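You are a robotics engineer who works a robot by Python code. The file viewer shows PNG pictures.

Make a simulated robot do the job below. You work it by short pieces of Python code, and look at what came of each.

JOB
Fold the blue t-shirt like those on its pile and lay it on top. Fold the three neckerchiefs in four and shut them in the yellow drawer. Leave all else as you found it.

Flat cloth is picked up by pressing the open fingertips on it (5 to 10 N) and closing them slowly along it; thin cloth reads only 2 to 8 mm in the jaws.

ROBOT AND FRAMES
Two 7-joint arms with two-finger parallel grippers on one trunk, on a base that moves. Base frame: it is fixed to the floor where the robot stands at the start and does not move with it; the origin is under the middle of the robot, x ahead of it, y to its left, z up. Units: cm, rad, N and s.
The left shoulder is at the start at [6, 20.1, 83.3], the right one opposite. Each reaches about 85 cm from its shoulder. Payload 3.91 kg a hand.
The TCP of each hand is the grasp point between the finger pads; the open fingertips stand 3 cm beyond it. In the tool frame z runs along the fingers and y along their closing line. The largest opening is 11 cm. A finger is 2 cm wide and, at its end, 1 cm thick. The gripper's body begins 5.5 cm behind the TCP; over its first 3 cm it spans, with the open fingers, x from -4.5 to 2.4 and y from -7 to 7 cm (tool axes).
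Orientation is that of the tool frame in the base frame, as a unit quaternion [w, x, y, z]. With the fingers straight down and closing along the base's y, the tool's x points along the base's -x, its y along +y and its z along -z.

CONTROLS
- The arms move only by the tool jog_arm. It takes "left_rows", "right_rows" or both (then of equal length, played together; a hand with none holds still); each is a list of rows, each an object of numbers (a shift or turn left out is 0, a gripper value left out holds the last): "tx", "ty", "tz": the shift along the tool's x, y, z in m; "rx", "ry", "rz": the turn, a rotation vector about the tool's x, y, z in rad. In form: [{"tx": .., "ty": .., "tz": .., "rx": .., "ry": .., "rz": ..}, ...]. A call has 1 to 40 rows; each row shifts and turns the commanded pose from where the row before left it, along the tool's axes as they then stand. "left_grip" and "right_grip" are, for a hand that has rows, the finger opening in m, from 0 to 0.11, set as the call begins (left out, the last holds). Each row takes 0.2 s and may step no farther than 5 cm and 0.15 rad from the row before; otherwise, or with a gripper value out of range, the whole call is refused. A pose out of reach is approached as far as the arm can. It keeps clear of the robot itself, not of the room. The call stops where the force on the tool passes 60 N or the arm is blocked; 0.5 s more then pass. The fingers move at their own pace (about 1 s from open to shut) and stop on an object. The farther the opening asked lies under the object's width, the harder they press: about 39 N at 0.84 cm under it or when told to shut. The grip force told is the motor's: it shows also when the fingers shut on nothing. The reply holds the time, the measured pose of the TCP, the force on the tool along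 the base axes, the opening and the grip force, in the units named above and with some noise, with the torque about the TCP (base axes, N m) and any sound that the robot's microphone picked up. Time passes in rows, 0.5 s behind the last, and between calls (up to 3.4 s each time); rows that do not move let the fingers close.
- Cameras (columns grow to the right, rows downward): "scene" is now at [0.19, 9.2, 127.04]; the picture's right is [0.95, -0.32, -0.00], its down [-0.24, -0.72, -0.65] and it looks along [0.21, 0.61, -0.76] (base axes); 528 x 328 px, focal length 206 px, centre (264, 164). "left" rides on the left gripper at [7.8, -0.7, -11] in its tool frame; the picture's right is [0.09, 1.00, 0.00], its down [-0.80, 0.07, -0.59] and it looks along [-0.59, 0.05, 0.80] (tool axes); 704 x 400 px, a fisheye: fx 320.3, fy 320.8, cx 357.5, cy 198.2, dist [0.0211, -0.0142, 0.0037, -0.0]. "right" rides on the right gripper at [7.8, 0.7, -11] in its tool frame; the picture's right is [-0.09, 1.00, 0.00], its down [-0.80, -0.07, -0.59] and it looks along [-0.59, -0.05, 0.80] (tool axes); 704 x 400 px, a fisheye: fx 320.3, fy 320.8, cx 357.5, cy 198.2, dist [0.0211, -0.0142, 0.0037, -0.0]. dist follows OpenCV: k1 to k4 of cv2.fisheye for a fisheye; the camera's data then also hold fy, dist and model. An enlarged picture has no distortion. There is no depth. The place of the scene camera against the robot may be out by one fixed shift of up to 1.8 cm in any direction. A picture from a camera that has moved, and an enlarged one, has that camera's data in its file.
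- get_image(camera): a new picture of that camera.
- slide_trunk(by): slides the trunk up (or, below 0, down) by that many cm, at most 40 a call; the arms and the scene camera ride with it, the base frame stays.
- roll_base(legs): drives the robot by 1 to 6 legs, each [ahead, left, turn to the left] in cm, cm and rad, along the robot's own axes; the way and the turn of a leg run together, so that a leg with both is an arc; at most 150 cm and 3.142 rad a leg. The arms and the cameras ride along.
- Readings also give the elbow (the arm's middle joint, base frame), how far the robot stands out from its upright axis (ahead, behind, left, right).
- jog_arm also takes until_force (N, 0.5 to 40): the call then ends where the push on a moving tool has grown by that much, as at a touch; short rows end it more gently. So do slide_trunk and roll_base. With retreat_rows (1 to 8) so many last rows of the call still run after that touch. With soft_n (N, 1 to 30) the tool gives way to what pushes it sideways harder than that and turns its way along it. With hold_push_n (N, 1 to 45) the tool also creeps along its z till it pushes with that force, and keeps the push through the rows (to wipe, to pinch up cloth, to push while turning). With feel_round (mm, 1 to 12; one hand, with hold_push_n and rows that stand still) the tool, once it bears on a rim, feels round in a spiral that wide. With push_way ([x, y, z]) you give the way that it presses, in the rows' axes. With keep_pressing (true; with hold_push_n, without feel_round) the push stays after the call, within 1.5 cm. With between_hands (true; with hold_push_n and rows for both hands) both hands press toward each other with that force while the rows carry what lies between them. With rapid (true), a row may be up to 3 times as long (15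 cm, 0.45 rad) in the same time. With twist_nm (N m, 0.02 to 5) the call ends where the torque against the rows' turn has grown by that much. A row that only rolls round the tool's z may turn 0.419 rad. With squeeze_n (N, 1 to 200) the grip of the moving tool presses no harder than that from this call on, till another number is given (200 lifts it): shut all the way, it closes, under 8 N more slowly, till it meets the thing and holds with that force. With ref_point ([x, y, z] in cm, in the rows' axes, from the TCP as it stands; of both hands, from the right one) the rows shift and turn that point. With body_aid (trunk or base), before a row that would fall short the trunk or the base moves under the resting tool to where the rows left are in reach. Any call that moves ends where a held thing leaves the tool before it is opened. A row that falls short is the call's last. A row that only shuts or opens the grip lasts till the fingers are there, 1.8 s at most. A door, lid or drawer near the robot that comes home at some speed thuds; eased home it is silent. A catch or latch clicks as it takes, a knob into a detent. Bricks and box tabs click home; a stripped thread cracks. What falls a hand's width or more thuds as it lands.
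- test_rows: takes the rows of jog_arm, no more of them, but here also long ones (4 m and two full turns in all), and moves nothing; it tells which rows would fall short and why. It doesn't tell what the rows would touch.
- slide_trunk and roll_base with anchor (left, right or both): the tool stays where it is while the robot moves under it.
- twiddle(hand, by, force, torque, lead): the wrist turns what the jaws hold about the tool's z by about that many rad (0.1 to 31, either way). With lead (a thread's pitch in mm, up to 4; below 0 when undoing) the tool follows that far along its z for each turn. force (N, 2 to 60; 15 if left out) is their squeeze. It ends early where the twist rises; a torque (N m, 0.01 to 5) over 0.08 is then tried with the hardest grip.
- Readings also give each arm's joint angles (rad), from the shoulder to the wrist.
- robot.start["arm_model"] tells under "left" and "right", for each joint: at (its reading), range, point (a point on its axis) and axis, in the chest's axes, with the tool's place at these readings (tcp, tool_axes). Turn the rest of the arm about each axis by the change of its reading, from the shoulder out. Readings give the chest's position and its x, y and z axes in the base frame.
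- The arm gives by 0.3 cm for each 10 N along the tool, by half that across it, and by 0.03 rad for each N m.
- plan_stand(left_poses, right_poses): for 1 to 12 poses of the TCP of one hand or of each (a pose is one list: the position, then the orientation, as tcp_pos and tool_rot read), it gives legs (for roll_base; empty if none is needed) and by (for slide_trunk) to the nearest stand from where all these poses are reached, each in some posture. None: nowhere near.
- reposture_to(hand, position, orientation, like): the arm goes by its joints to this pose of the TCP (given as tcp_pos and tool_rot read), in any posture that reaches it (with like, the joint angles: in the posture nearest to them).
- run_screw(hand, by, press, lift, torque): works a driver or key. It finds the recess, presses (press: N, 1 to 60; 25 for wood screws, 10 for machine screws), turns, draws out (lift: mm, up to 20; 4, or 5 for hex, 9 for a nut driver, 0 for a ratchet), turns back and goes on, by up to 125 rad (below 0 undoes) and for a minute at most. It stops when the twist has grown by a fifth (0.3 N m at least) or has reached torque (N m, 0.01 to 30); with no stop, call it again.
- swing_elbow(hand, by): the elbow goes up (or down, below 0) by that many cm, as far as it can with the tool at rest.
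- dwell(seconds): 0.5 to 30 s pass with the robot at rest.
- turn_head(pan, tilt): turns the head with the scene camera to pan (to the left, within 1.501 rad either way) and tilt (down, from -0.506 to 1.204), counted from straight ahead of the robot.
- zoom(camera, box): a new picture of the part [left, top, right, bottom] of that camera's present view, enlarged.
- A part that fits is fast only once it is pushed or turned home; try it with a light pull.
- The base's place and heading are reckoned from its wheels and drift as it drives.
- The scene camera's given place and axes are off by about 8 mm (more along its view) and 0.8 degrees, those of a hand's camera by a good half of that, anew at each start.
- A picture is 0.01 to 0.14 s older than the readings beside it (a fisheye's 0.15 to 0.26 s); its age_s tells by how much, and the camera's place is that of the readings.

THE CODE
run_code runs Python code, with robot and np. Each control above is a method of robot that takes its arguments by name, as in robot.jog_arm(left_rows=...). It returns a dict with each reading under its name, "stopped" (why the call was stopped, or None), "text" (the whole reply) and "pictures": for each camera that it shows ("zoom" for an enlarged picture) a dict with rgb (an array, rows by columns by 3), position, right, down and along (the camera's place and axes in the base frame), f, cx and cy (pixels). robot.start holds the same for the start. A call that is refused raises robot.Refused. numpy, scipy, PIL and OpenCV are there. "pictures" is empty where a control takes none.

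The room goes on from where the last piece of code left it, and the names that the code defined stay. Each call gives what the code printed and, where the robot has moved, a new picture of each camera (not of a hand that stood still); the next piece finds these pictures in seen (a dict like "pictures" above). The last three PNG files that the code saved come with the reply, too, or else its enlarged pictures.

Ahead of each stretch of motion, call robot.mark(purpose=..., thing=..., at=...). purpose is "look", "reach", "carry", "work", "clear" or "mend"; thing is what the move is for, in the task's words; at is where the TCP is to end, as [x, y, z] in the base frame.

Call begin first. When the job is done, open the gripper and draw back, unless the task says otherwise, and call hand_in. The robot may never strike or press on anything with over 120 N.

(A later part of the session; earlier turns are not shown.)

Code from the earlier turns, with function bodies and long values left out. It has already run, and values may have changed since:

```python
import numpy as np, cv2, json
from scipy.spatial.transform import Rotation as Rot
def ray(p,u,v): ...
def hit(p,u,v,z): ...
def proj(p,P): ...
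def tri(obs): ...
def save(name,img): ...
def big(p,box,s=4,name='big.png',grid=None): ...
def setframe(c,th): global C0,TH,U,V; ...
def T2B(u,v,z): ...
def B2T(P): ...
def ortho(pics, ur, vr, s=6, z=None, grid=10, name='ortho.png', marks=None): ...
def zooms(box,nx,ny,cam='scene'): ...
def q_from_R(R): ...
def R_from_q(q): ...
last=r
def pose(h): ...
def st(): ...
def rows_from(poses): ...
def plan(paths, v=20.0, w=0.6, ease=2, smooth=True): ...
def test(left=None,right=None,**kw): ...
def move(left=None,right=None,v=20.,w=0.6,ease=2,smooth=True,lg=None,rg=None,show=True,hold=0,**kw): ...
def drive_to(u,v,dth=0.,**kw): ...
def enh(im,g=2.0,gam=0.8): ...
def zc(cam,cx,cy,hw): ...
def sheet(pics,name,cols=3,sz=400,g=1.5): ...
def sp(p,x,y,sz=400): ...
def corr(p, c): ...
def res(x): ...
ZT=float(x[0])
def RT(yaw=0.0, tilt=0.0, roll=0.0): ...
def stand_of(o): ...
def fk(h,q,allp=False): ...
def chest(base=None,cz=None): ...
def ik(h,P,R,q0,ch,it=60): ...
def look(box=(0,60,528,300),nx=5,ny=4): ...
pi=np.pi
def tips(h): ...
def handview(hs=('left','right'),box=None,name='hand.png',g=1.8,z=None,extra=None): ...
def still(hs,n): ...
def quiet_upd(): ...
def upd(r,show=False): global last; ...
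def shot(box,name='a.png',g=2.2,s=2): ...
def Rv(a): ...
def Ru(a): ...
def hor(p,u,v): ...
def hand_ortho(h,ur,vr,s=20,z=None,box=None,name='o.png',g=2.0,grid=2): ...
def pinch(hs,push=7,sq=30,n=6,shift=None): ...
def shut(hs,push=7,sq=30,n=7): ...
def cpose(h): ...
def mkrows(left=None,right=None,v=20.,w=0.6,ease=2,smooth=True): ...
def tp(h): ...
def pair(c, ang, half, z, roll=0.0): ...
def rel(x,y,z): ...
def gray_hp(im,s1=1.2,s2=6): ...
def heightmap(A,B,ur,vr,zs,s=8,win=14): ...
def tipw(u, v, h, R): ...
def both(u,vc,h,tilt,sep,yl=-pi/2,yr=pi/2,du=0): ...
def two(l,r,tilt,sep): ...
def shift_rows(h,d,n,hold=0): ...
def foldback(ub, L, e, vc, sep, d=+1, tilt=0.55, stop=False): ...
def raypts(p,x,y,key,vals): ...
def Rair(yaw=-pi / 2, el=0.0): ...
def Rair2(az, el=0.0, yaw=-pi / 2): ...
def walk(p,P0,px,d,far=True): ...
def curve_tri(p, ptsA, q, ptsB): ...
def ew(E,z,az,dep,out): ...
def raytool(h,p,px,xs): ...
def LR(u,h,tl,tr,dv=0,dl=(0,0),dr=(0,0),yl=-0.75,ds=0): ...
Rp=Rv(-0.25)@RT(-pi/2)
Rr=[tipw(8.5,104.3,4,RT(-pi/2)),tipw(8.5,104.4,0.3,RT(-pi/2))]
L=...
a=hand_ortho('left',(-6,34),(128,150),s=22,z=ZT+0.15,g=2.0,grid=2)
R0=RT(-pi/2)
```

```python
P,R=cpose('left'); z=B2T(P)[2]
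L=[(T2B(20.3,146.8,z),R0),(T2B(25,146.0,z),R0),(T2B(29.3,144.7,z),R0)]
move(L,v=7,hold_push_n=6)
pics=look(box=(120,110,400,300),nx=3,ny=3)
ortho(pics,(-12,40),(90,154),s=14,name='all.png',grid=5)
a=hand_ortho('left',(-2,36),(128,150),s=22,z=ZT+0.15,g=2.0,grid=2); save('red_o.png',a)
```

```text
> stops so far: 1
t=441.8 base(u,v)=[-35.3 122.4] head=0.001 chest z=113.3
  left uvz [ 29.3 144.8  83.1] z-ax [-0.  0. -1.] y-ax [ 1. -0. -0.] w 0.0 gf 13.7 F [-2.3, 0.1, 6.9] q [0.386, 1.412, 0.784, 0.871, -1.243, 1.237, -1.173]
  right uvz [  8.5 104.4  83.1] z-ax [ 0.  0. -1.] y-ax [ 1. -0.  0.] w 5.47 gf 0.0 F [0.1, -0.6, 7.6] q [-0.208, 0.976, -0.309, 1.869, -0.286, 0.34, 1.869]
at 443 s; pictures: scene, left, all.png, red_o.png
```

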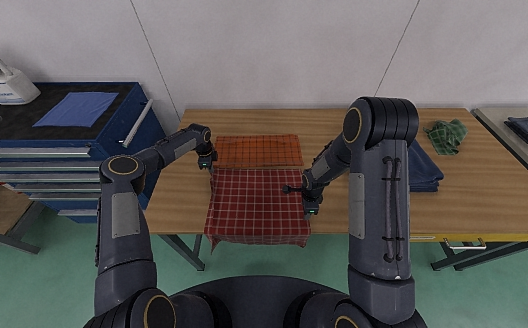

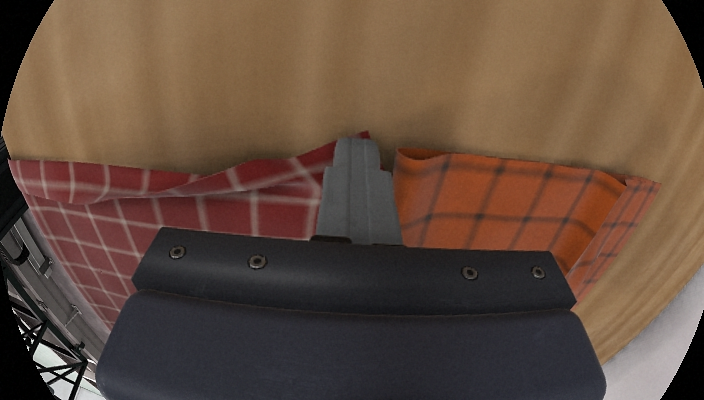

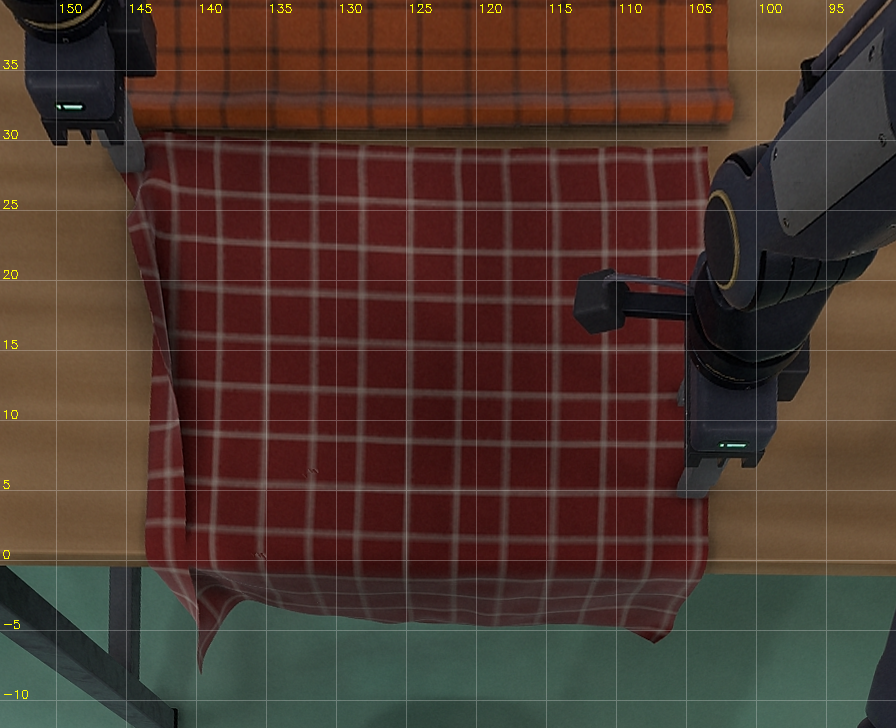

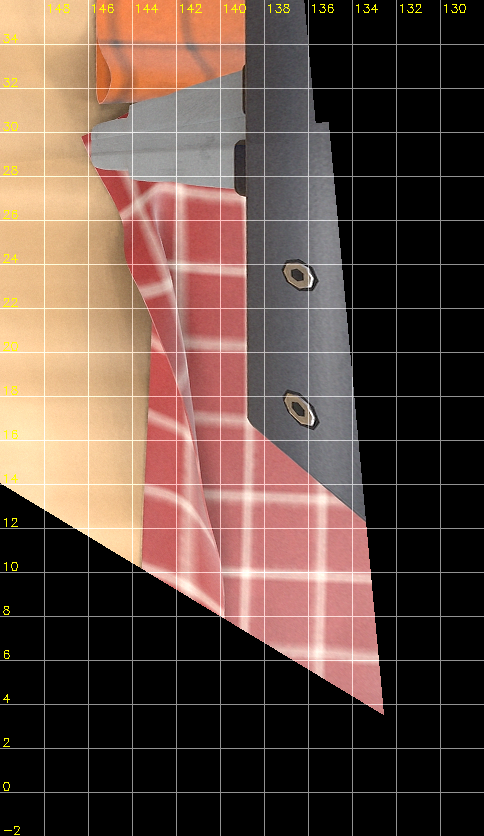

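```python
robot.mark(purpose='reach',thing='red neckerchief',at=tipw(9.75,145.1,0,R0)[0].tolist())
P,R=cpose('left')
move([(P+np.array([0,0,1.2]),R0)],v=5,show=False)
move([tipw(24,143,5.5,R0),tipw(11,138.8,4.5,R0),tipw(9.9,138.6,0.45,R0)],v=16,lg=5.5,show=False)
hv=handview(('left',),box=[230,0,490,260],z=ZT+0.1)
```

```text
> stops so far: 1
  > stops so far: 1
at 446 s; pictures: scene, left, hand.png
```

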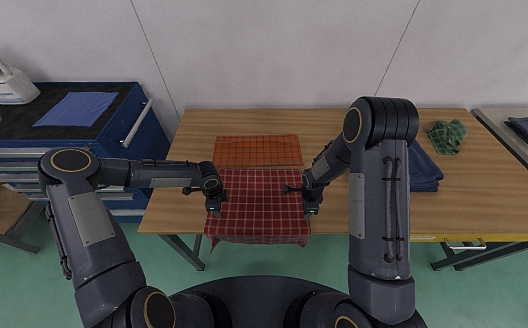

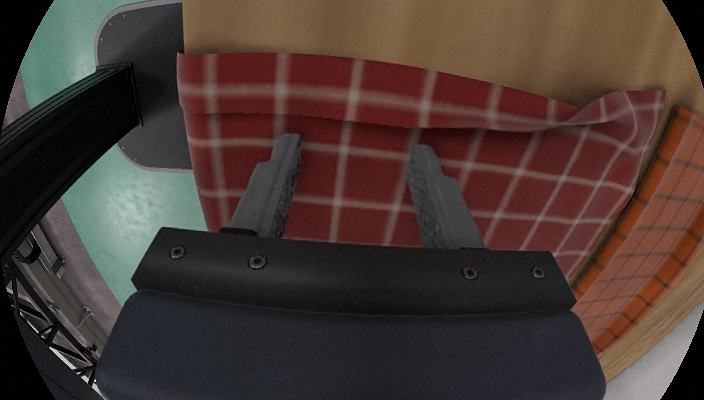

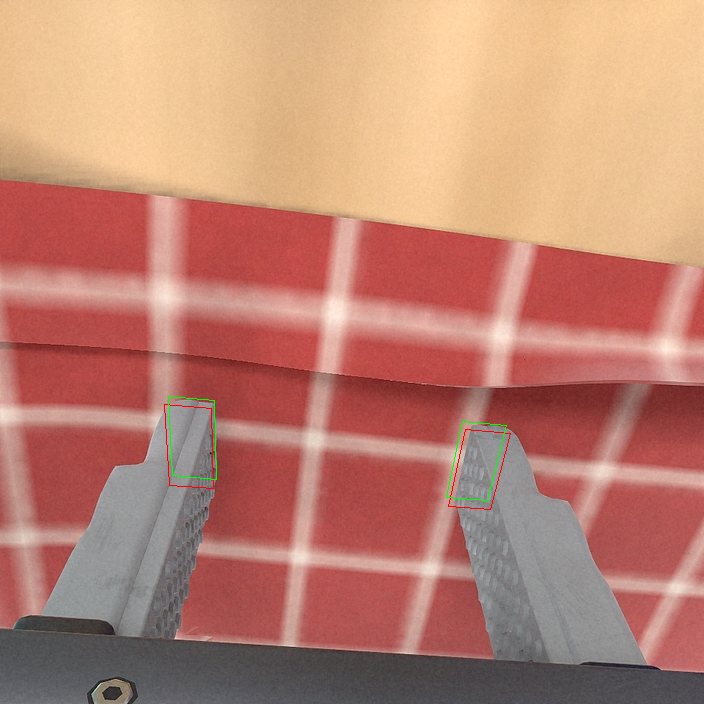

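```python
move([tipw(9.9,139.3,0.25,R0),tipw(9.9,142.5,0.25,R0),tipw(9.85,145.0,0.3,R0)],v=4,show=True)
hv=handview(('left',),box=[200,0,520,260],z=ZT+0.1)
zs2=shot([190,160,260,258],'red_s2.png',g=2.4,s=2)
```

```text
> stops so far: 1
t=448.5 base(u,v)=[-35.3 122.4] head=0.001 chest z=113.2
  left uvz [  9.8 145.   83.4] z-ax [ 0.  0. -1.] y-ax [ 1. -0.  0.] w 5.47 gf 0.0 F [-0.1, 0.1, -0.2] q [0.665, 1.075, 0.703, 1.826, -1.426, 0.951, -0.639]
  right uvz [  8.5 104.4  83.1] z-ax [ 0.  0. -1.] y-ax [ 1. -0.  0.] w 5.47 gf 0.1 F [-0.5, 0.6, 7.7] q [-0.206, 0.974, -0.309, 1.869, -0.281, 0.34, 1.866]
at 449 s; pictures: scene, left, hand.png, red_s2.png
```

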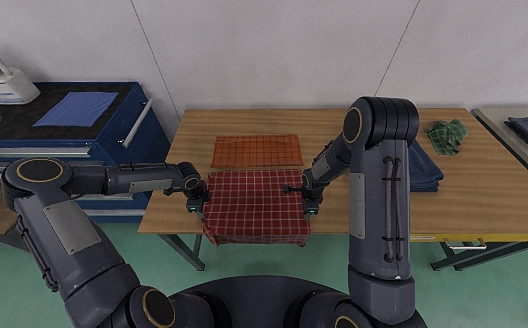

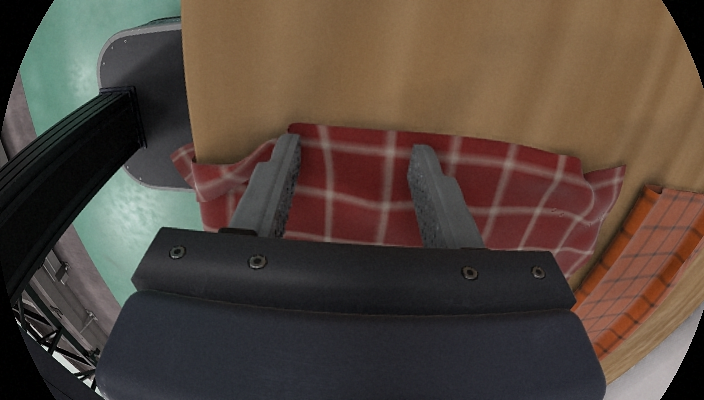

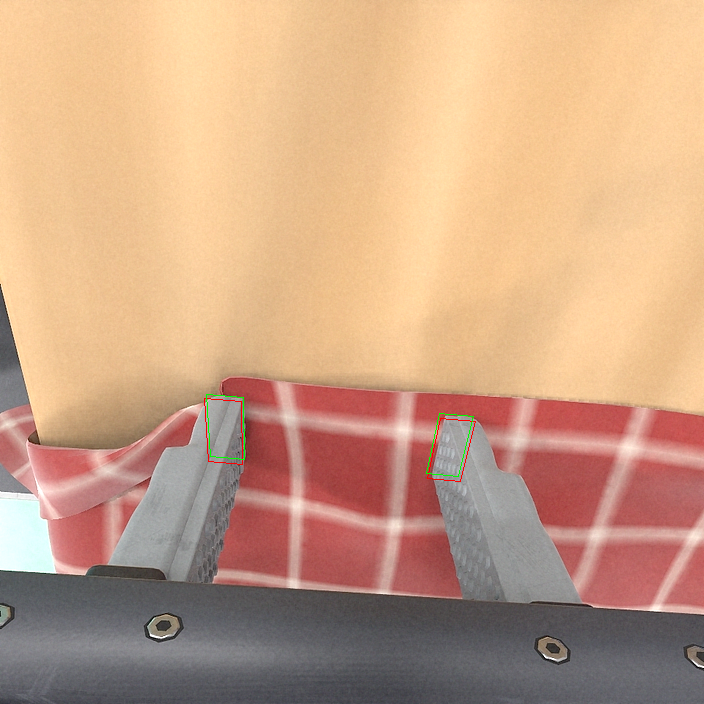

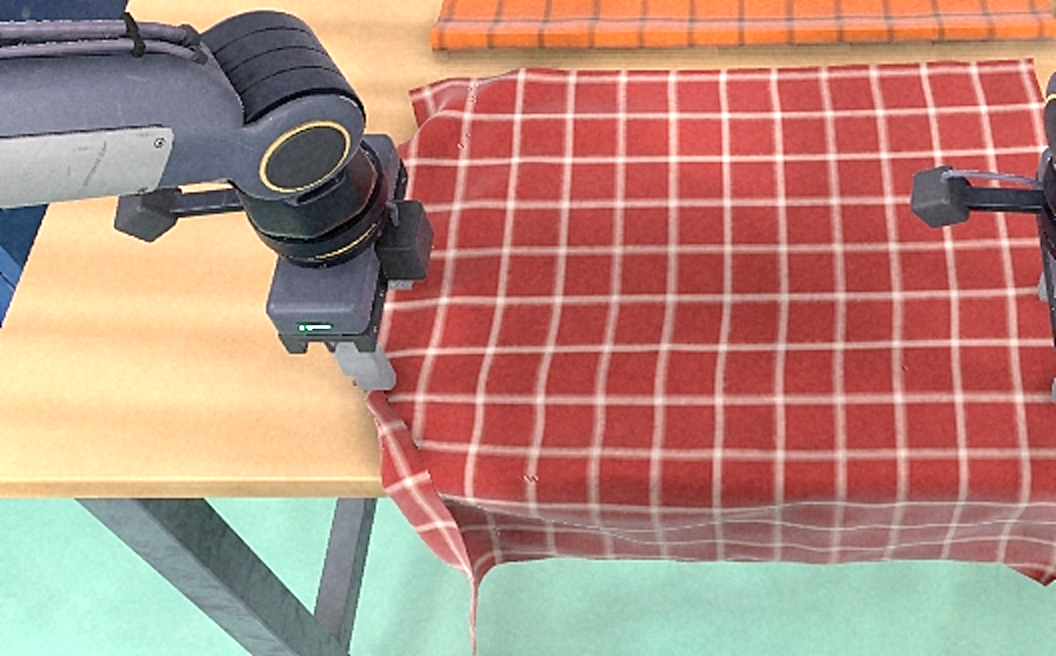

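```python
move([tipw(8.1,145.2,0.3,R0)],v=4,lg=4.8,show=True,hold=1)
hv=handview(('left',),box=[200,0,520,260],z=ZT+0.1)
a=hand_ortho('left',(-2,18),(138,150),s=40,z=ZT+0.15,g=2.0,grid=1,box=[200,20,500,240]); save('red_o.png',a)
```

```text
> stops so far: 1
t=450.2 base(u,v)=[-35.3 122.4] head=-0.001 chest z=113.2
  left uvz [  8.2 145.2  83.4] z-ax [-0. -0. -1.] y-ax [ 1. -0. -0.] w 4.78 gf 0.1 F [-0.1, 0.0, 0.0] q [0.681, 1.051, 0.693, 1.887, -1.449, 0.927, -0.602]
  right uvz [  8.5 104.4  83.1] z-ax [ 0.  0. -1.] y-ax [ 1. -0.  0.] w 5.47 gf 0.1 F [-0.9, 0.5, 8.1] q [-0.206, 0.974, -0.307, 1.869, -0.281, 0.34, 1.866]
at 451 s; pictures: scene, left, hand.png, red_o.png
```

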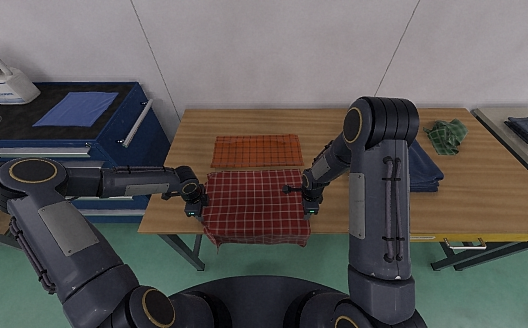

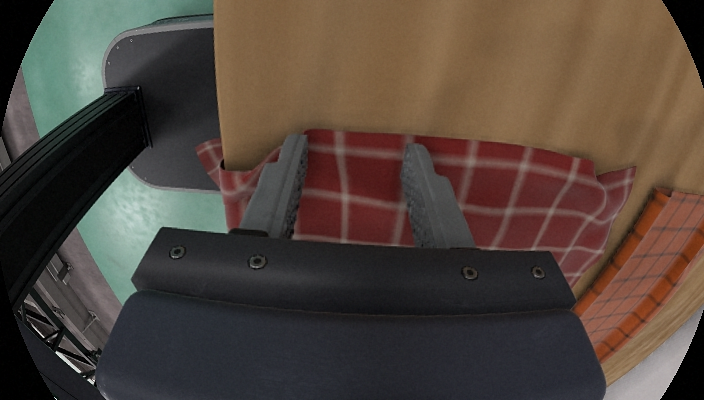

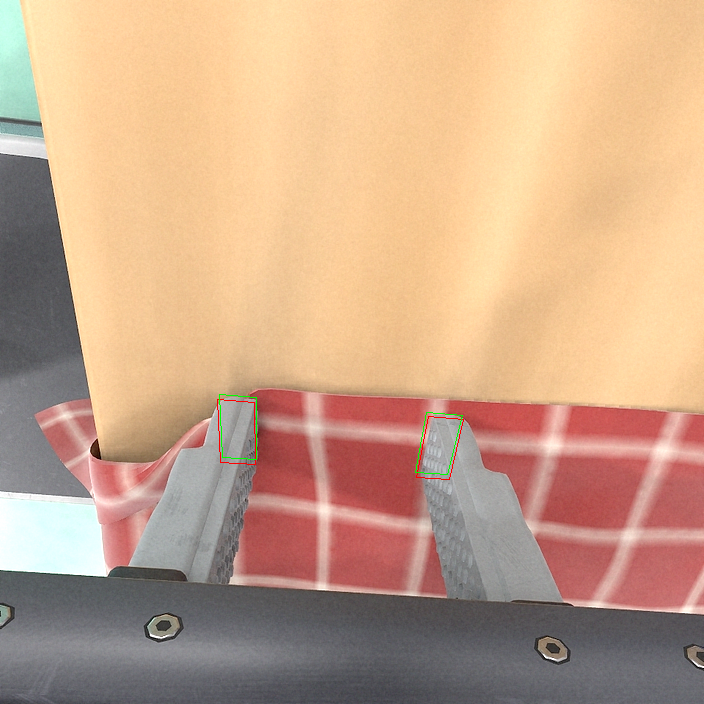

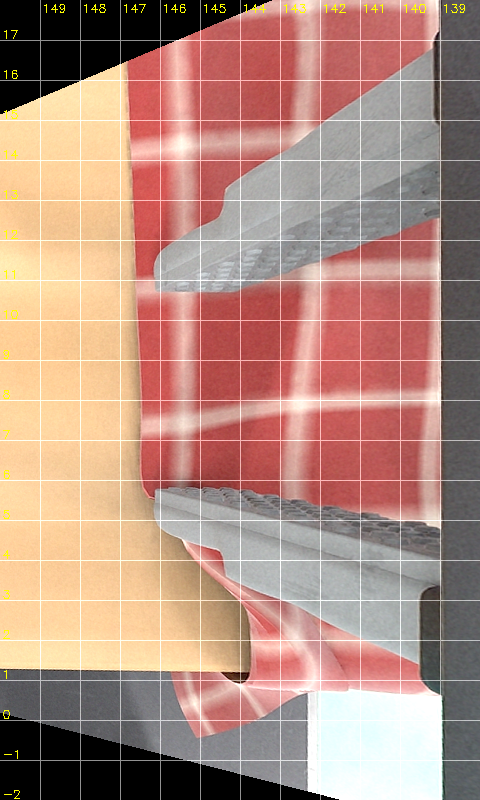

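```python
Rt=Rv(-0.05)@R0
move([tipw(8.2,145.2,0.3,Rt)],v=4,show=False)
upd(robot.jog_arm(left_rows=[{'tx':0.0}]*2,hold_push_n=5))
upd(robot.jog_arm(left_rows=shift_rows('left',-1.15*U,2,hold=2),left_grip=0.071,hold_push_n=5),show=True)
hv=handview(('left',),box=[200,0,520,260],z=ZT+0.1)
a=hand_ortho('left',(-2,18),(138,150),s=40,z=ZT+0.15,g=2.0,grid=1,box=[200,20,500,240]); save('red_o.png',a)
```

```text
> stops so far: 1
  > stops so far: 1
  > stops so far: 1
t=453.1 base(u,v)=[-35.3 122.4] head=-0.001 chest z=113.3
  left uvz [  7.2 145.1  83.3] z-ax [-0.04 -0.   -1.  ] y-ax [ 1.    0.   -0.04] w 7.08 gf 0.1 F [-0.7, 0.0, 5.1] q [0.681, 1.051, 0.688, 1.892, -1.414, 0.941, -0.616]
  right uvz [  8.5 104.4  83.1] z-ax [ 0.  0. -1.] y-ax [ 1. -0.  0.] w 5.47 gf 0.0 F [0.1, -0.3, 8.3] q [-0.208, 0.976, -0.309, 1.868, -0.281, 0.34, 1.866]
at 454 s; pictures: scene, left, hand.png, red_o.png
```

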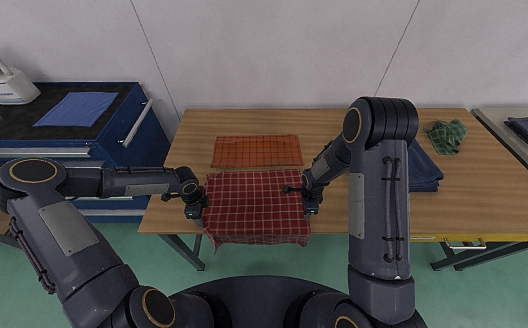

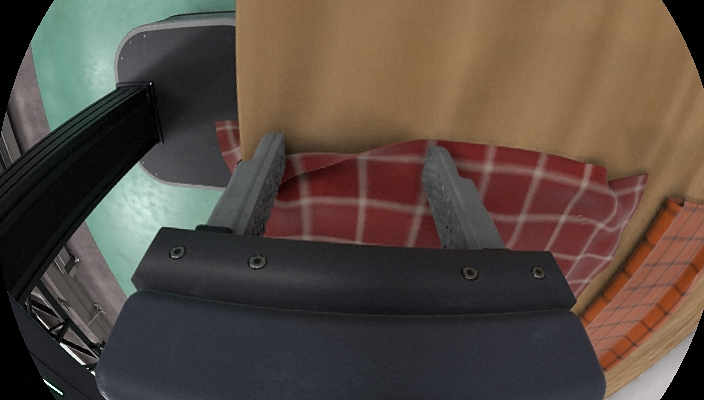

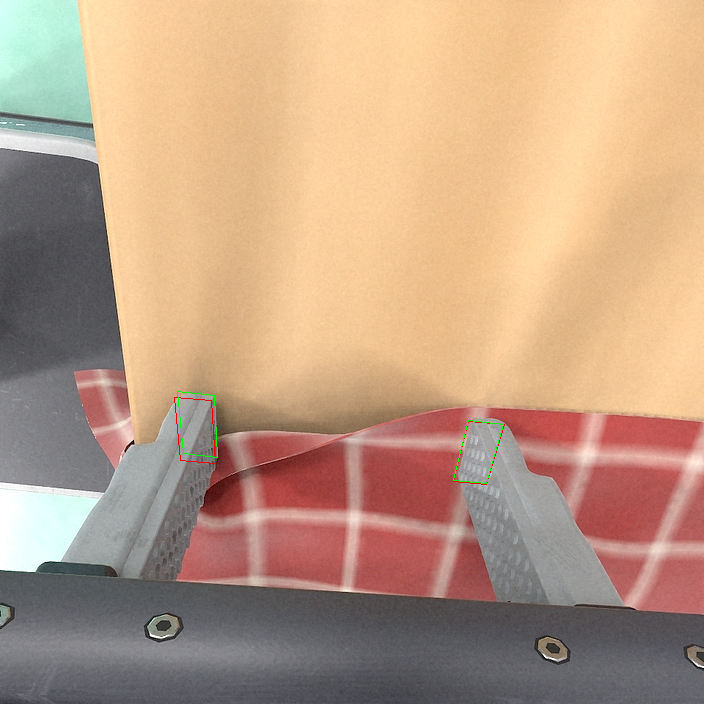

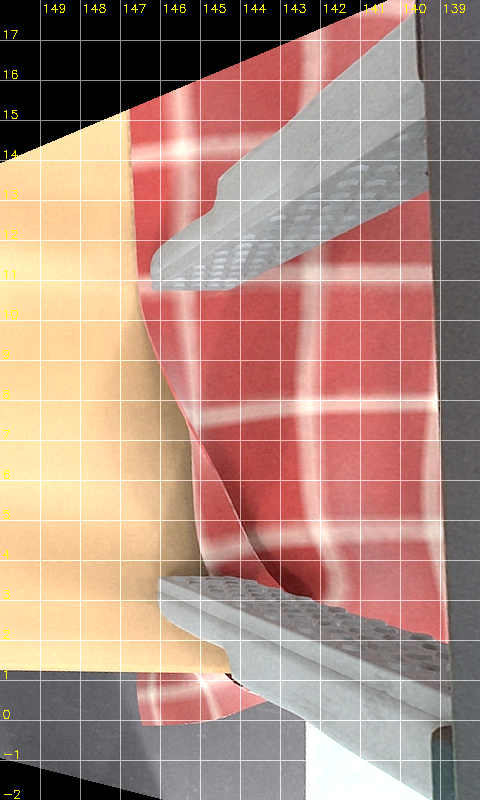

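```python
P,R=cpose('left'); w=last['left_width']; loc=np.array([0,w/2+0.3,3.]); F=P+R@loc; print(B2T(F))
def piv(psi,tau):
    Rn=Rot.from_rotvec([0,0,psi]).as_matrix()@Rv(tau)@R0
    return F-Rn@loc,Rn
L=[piv(0.05,-0.27),piv(0.5,-0.27),piv(0.55,-0.04)]
o=test(L)
move(L,v=8,w=0.5,hold_push_n=3,smooth=False)
hv=handview(('left',),box=[200,0,520,260],z=ZT+0.1)
```

```text
[ 10.95846152 145.10961941  79.89663214]
TEST(8 rows): every row is in reach
  > stops so far: 1
t=457.2 base(u,v)=[-35.3 122.4] head=-0.001 chest z=113.2
  left uvz [  7.8 143.2  83.6] z-ax [-0.04 -0.02 -1.  ] y-ax [ 0.85  0.52 -0.04] w 7.08 gf 0.1 F [0.2, 0.0, 0.2] q [0.552, 1.012, 0.576, 1.874, -1.309, 0.853, -0.079]
  right uvz [  8.5 104.4  83.1] z-ax [ 0.  0. -1.] y-ax [ 1. -0.  0.] w 5.47 gf 0.0 F [-0.6, -0.3, 8.6] q [-0.209, 0.974, -0.311, 1.869, -0.279, 0.34, 1.866]
at 457 s; pictures: scene, left, hand.png
```

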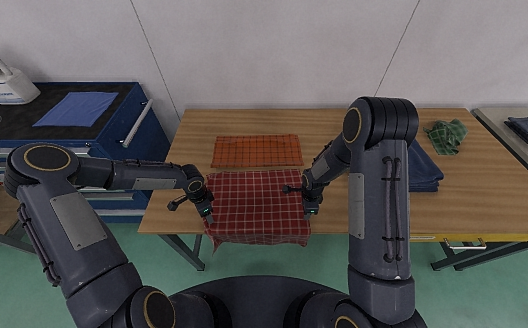

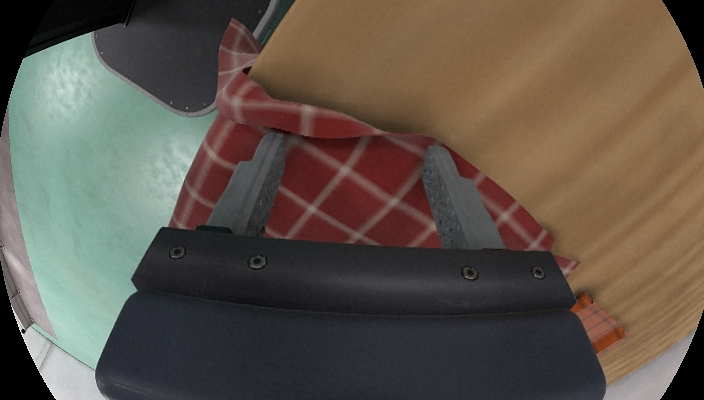

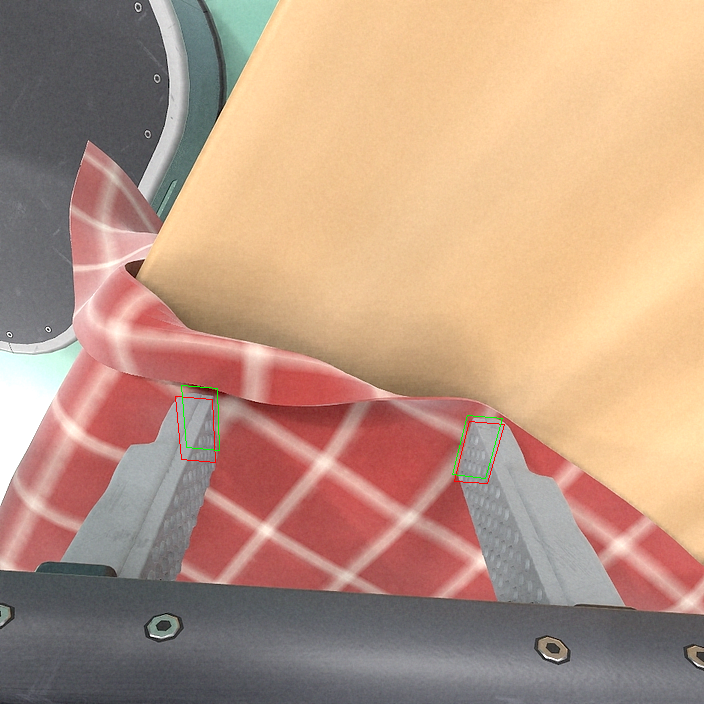

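```python
upd(robot.jog_arm(left_rows=[{'tx':0.0}]*3,hold_push_n=5))
P,R=cpose('left'); F=P+R@loc; print(B2T(F))
L=[piv(0.3,-0.035),piv(0.06,-0.035)]
move(L,v=4,w=0.3,hold_push_n=5,smooth=False)
hv=handview(('left',),box=[200,0,520,260],z=ZT+0.1)
a=hand_ortho('left',(-2,18),(138,150),s=40,z=ZT+0.15,g=2.0,grid=1,box=[200,20,500,240]); save('red_o.png',a)
```

```text
> stops so far: 1
[ 10.93774604 145.22566155  80.00267585]
  > stops so far: 1
t=460.7 base(u,v)=[-35.3 122.4] head=-0.001 chest z=113.3
  left uvz [  7.3 145.   83.2] z-ax [-0.03 -0.01 -1.  ] y-ax [ 1.    0.06 -0.03] w 7.08 gf 0.1 F [0.4, 0.1, 5.6] q [0.607, 1.004, 0.583, 1.895, -1.356, 0.845, -0.567]
  right uvz [  8.5 104.4  83.1] z-ax [ 0.  0. -1.] y-ax [ 1. -0.  0.] w 5.47 gf 0.1 F [-0.1, -0.6, 8.0] q [-0.209, 0.976, -0.311, 1.868, -0.278, 0.34, 1.864]
at 462 s; pictures: scene, left, hand.png, red_o.png
```

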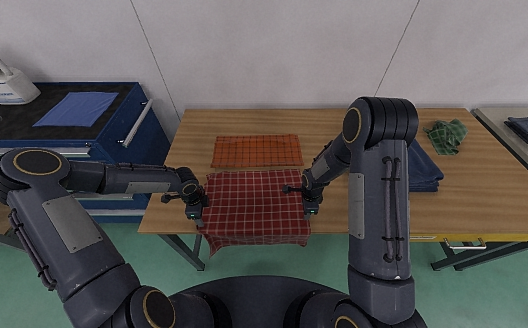

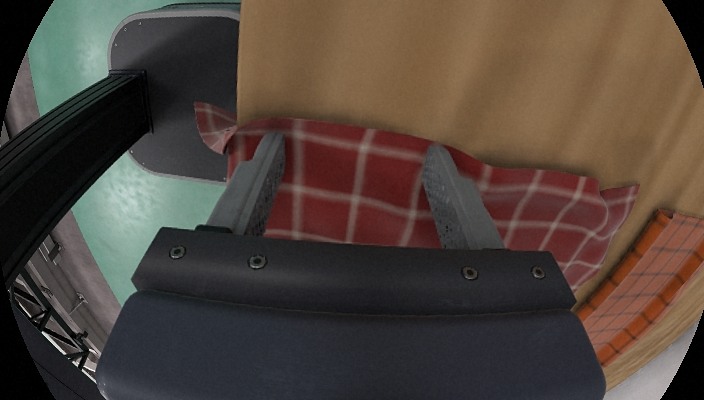

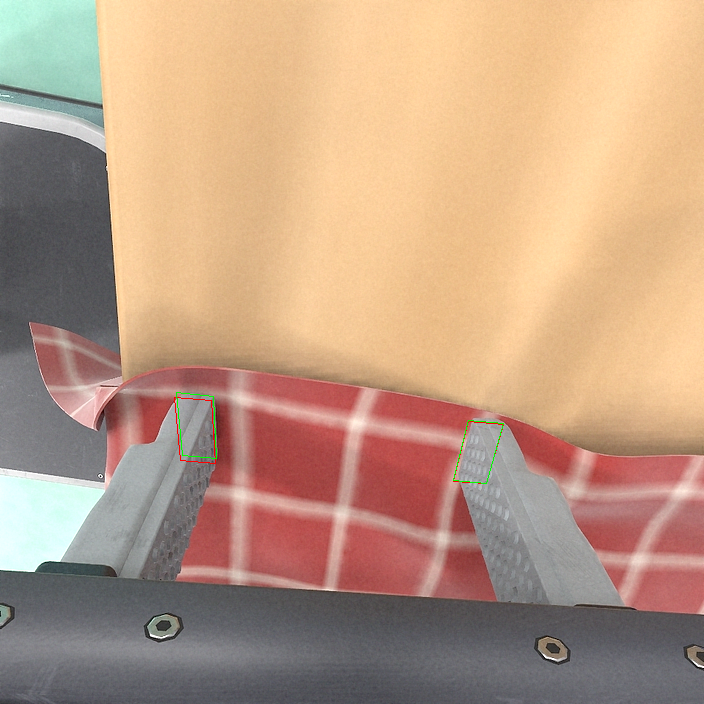

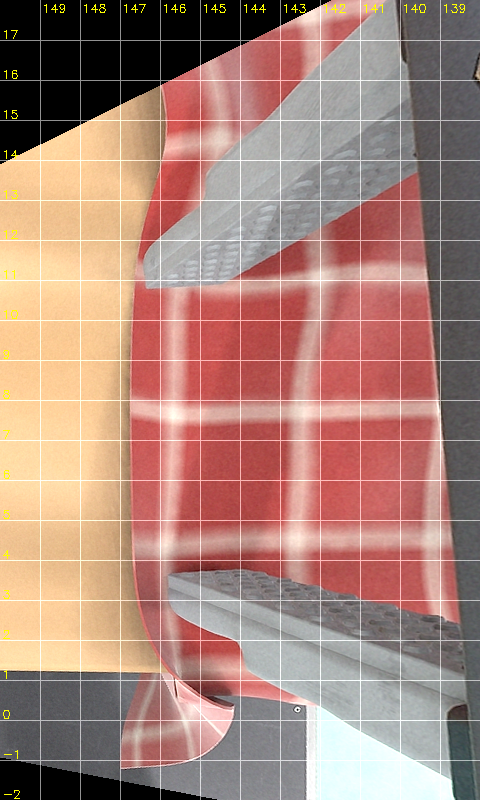

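```python
robot.mark(purpose='reach',thing='red neckerchief',at=pose('left')[0].tolist())
P,R=cpose('left')
Rl=Rot.from_rotvec([0,0,0.06]).as_matrix()@R0
move([(P+3*R[:,2]-3*Rl[:,2],Rl)],v=4,hold_push_n=8,hold=2,show=False)
shut(['left','right'],push=8,sq=7.5,n=10)
shut(['left','right'],push=5,sq=30,n=3)
hv=handview(('left','right'),box=[230,0,490,260])
```

```text
> stops so far: 1
  > stops so far: 1
t=471.5 base(u,v)=[-35.3 122.4] head=-0.001 chest z=113.2
  left uvz [  7.2 144.9  83.1] z-ax [-0. -0. -1.] y-ax [ 1.    0.06 -0.  ] w 0.28 gf 7.7 F [0.4, 0.1, 9.1] q [0.597, 0.995, 0.564, 1.916, -1.391, 0.815, -0.534]
  right uvz [  8.6 104.4  83.1] z-ax [ 0.01 -0.   -1.  ] y-ax [ 1.   -0.    0.01] w 0.65 gf 6.4 F [0.6, 1.1, 7.6] q [-0.215, 0.977, -0.316, 1.869, -0.272, 0.337, 1.862]
  > stops so far: 1
t=472.4 base(u,v)=[-35.3 122.4] head=-0.001 chest z=113.2
  left uvz [  7.2 144.9  83.1] z-ax [-0.01 -0.01 -1.  ] y-ax [ 1.    0.06 -0.01] w 0.23 gf 38.8 F [1.2, -2.0, 3.3] q [0.599, 0.995, 0.567, 1.913, -1.381, 0.819, -0.546]
  right uvz [  8.6 104.4  83.1] z-ax [ 0.01  0.   -1.  ] y-ax [ 1.   -0.    0.01] w 0.2 gf 39.1 F [-0.7, 1.2, 5.0] q [-0.215, 0.976, -0.316, 1.871, -0.272, 0.335, 1.862]
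at 472 s; pictures: scene, right, left, hand.png
```

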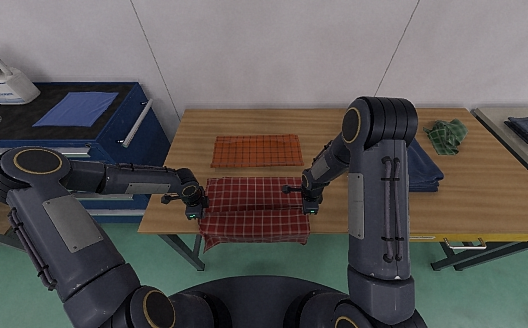

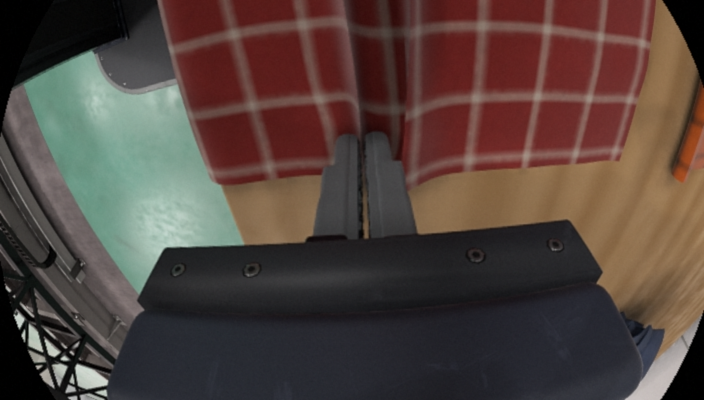

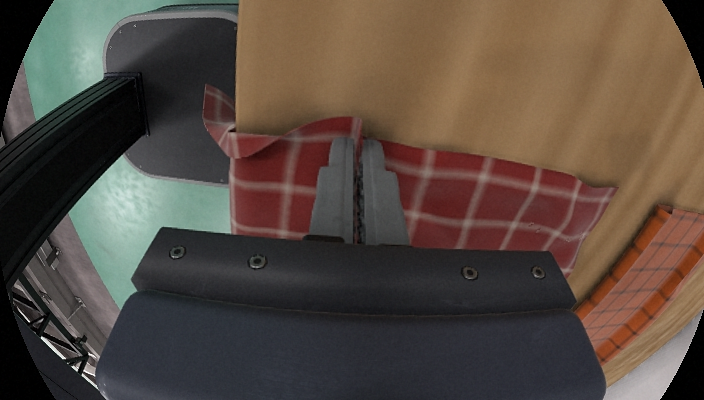

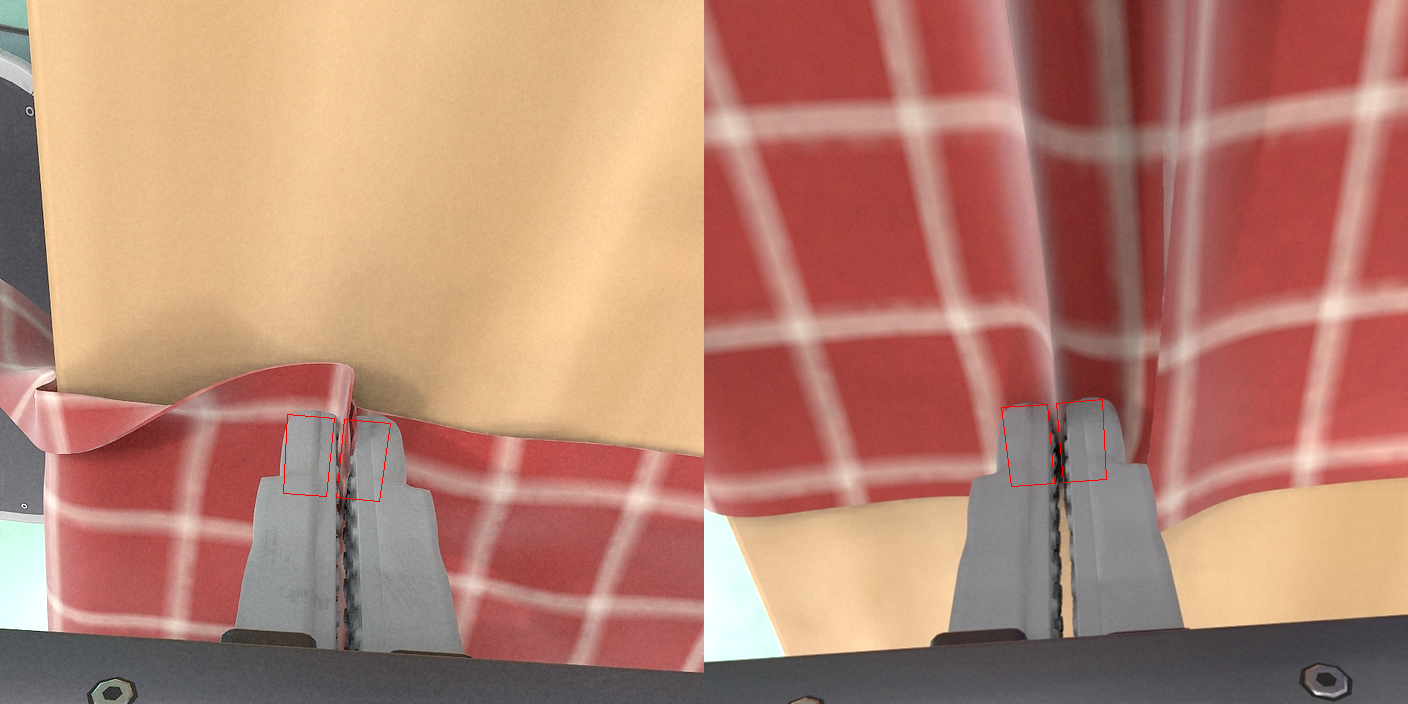

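```python
zs=shot([190,165,330,255],'red_s.png',g=2.4,s=2)
a=hand_ortho('right',(-2,30),(100,122),s=30,z=ZT+0.15,g=2.0,grid=2); save('red_o.png',a)
```

```text
at 472 s; pictures: red_s.png, red_o.png
```

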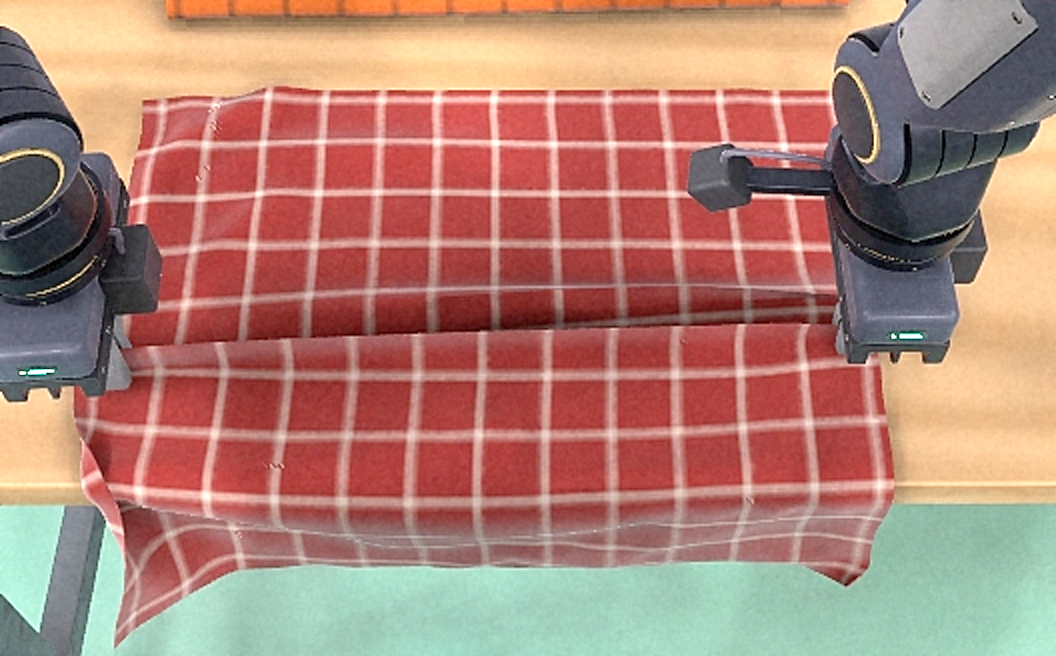

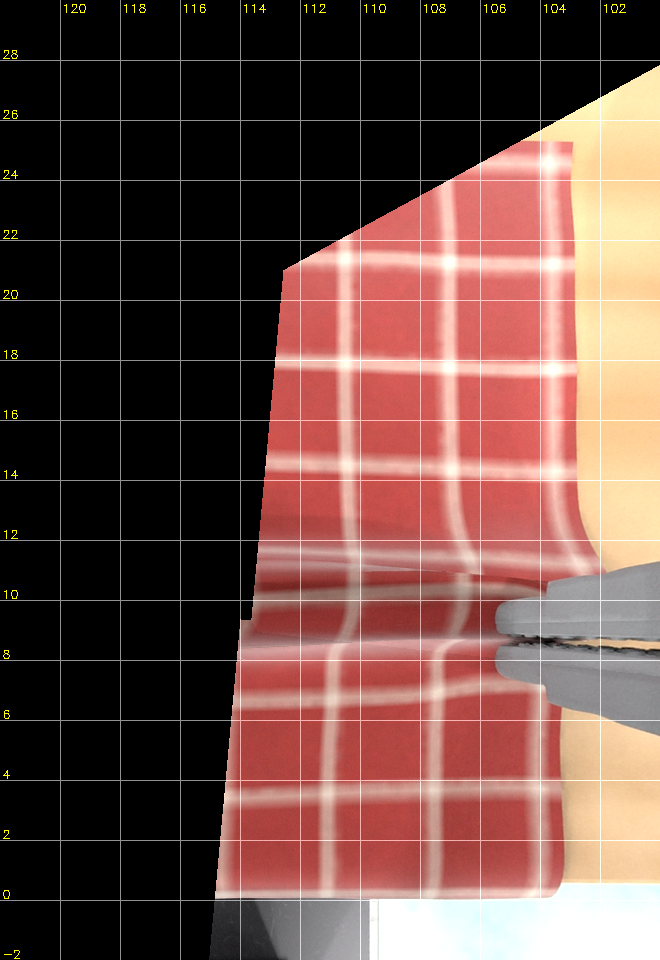

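```python
vL,vR=144.9,104.45
def LR2(u,h,t,dv=0,ds=0): return tipw(u,vL+dv+ds,h,Rv(t)@R0),tipw(u,vR+dv,h,Rv(t)@R0)
W=[LR2(7.5,5,0),LR2(6,14,0),LR2(4.5,22.5,0)]
robot.mark(purpose='work',thing='red neckerchief',at=W[-1][1][0].tolist())
o=test([w[0] for w in W],[w[1] for w in W])
move([w[0] for w in W],[w[1] for w in W],v=12,hold=4)
zs=shot([160,130,360,255],'red_s.png',g=2.4,s=2)
hv=handview(('left','right'),box=[230,0,490,260])
```

```text
TEST(6 rows): every row is in reach
  > stops so far: 1
t=475.7 base(u,v)=[-35.3 122.4] head=-0.001 chest z=113.2
  left uvz [  4.4 144.8 105.6] z-ax [-0.  0. -1.] y-ax [ 1. -0. -0.] w 0.23 gf 38.7 F [0.3, -1.7, -0.4] q [0.717, 0.426, 0.976, 1.979, -0.775, 1.148, -0.923]
  right uvz [  4.6 104.4 105.7] z-ax [-0.  0. -1.] y-ax [ 1.  0. -0.] w 0.2 gf 39.2 F [-0.6, 1.7, 0.5] q [-0.485, 0.339, -0.36, 1.969, -0.281, 0.925, 1.885]
at 477 s; pictures: scene, right, left, red_s.png, hand.png
```

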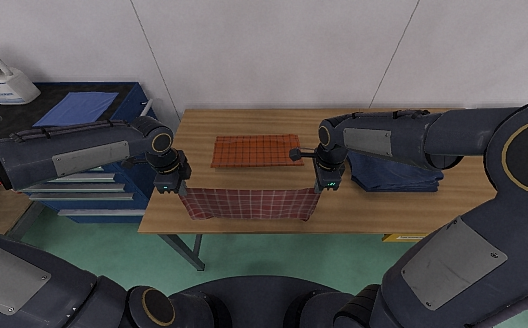

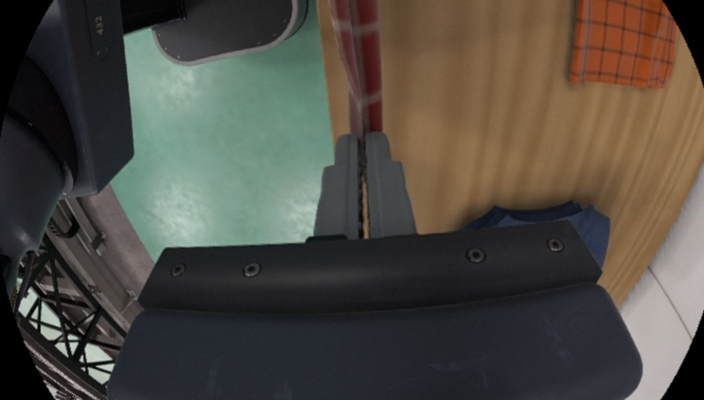

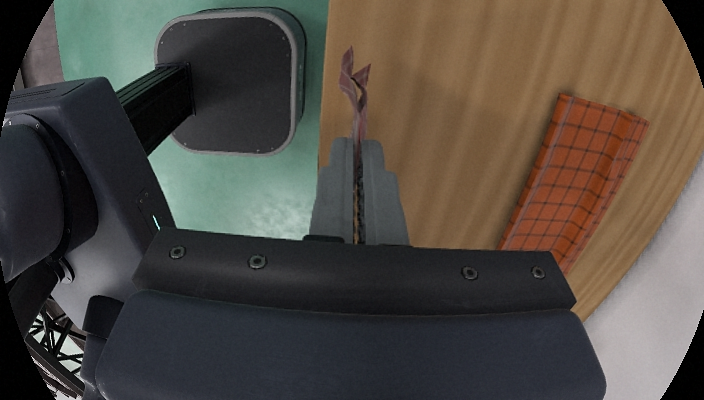

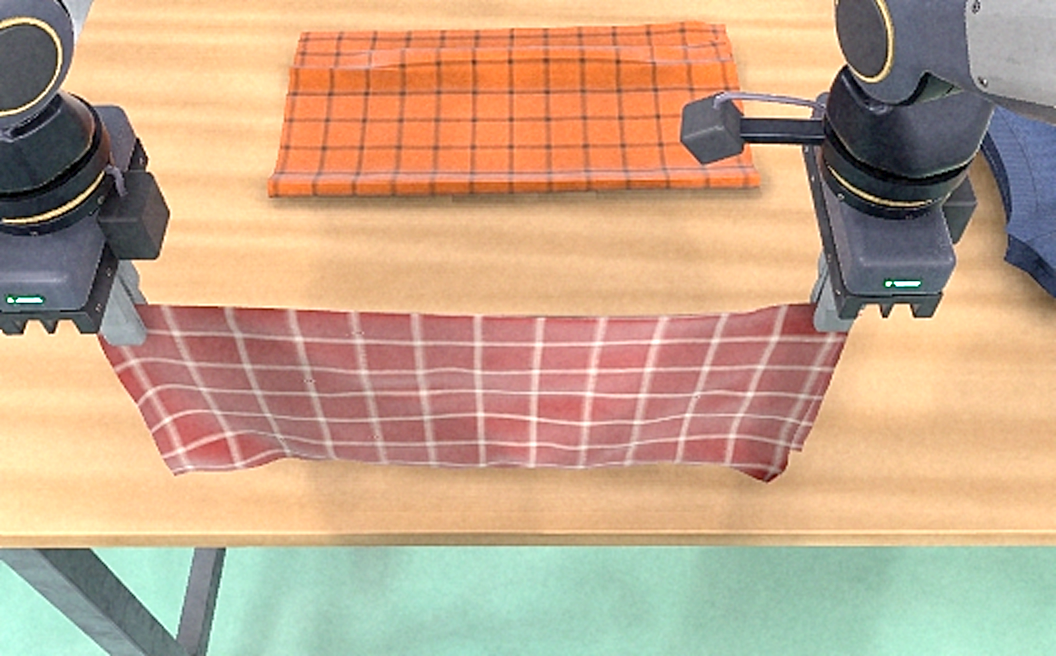

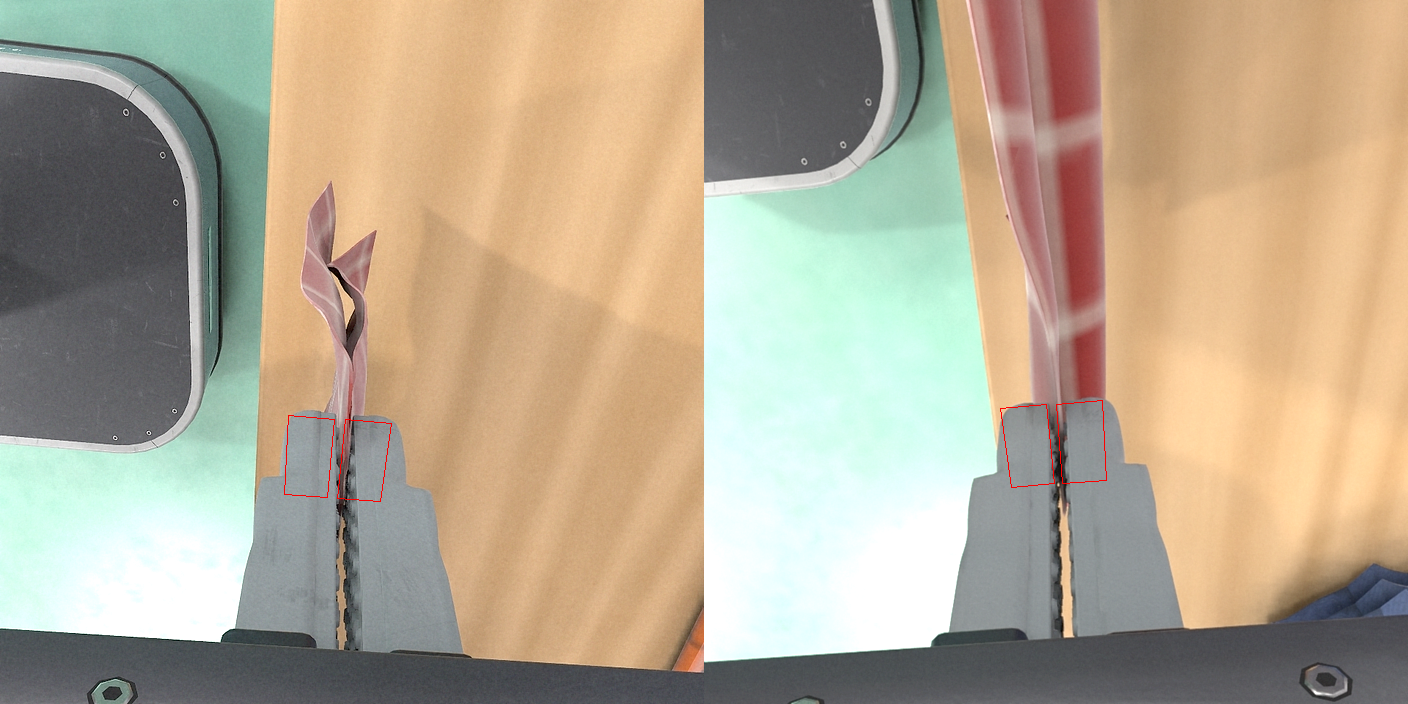

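```python
def LR2(u,h,t,dl=(0,0),dv=0,ds=0): return tipw(u+dl[0],vL+dv+ds,h+dl[1],Rv(t)@R0),tipw(u,vR+dv,h,Rv(t)@R0)
vL,vR=144.75,104.45
W=[LR2(3.2,20,0,(0,-0.6)),LR2(5,17.8,-0.05,(0,-0.7)),LR2(10.5,14.6,-0.15,(-0.3,-0.6)),LR2(16.5,9.3,-0.27,(-0.5,-0.4)),LR2(21.5,3.5,-0.37,(-0.7,-0.1)),LR2(23.6,0.85,-0.42,(-0.8,0))]
robot.mark(purpose='work',thing='red neckerchief',at=W[-1][1][0].tolist())
o=test([w[0] for w in W],[w[1] for w in W])
if 'every row' in o['text']:
    move([w[0] for w in W],[w[1] for w in W],v=11,hold=1)
    pics=look(box=(120,110,400,300),nx=3,ny=3)
    ortho(pics,(-4,40),(90,154),s=14,name='all.png',grid=5)
    hv=handview(('left','right'),box=[100,0,490,260])
```

```text
TEST(9 rows): every row is in reach
  > stops so far: 1
t=480.5 base(u,v)=[-35.3 122.4] head=-0.001 chest z=113.3
  left uvz [ 24.2 144.8  83.6] z-ax [-0.41 -0.   -0.91] y-ax [ 0.91  0.   -0.41] w 0.23 gf 39.4 F [0.6, -1.0, 0.2] q [0.26, 1.485, 0.609, 0.597, -0.942, 1.635, -1.346]
  right uvz [ 24.9 104.3  83.7] z-ax [-0.4  -0.   -0.91] y-ax [ 0.91 -0.01 -0.4 ] w 0.2 gf 39.2 F [-0.4, 1.7, 0.4] q [-0.038, 1.508, -0.26, 0.508, -0.079, 1.552, 1.628]
at 481 s; pictures: scene, right, left, all.png, hand.png
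```

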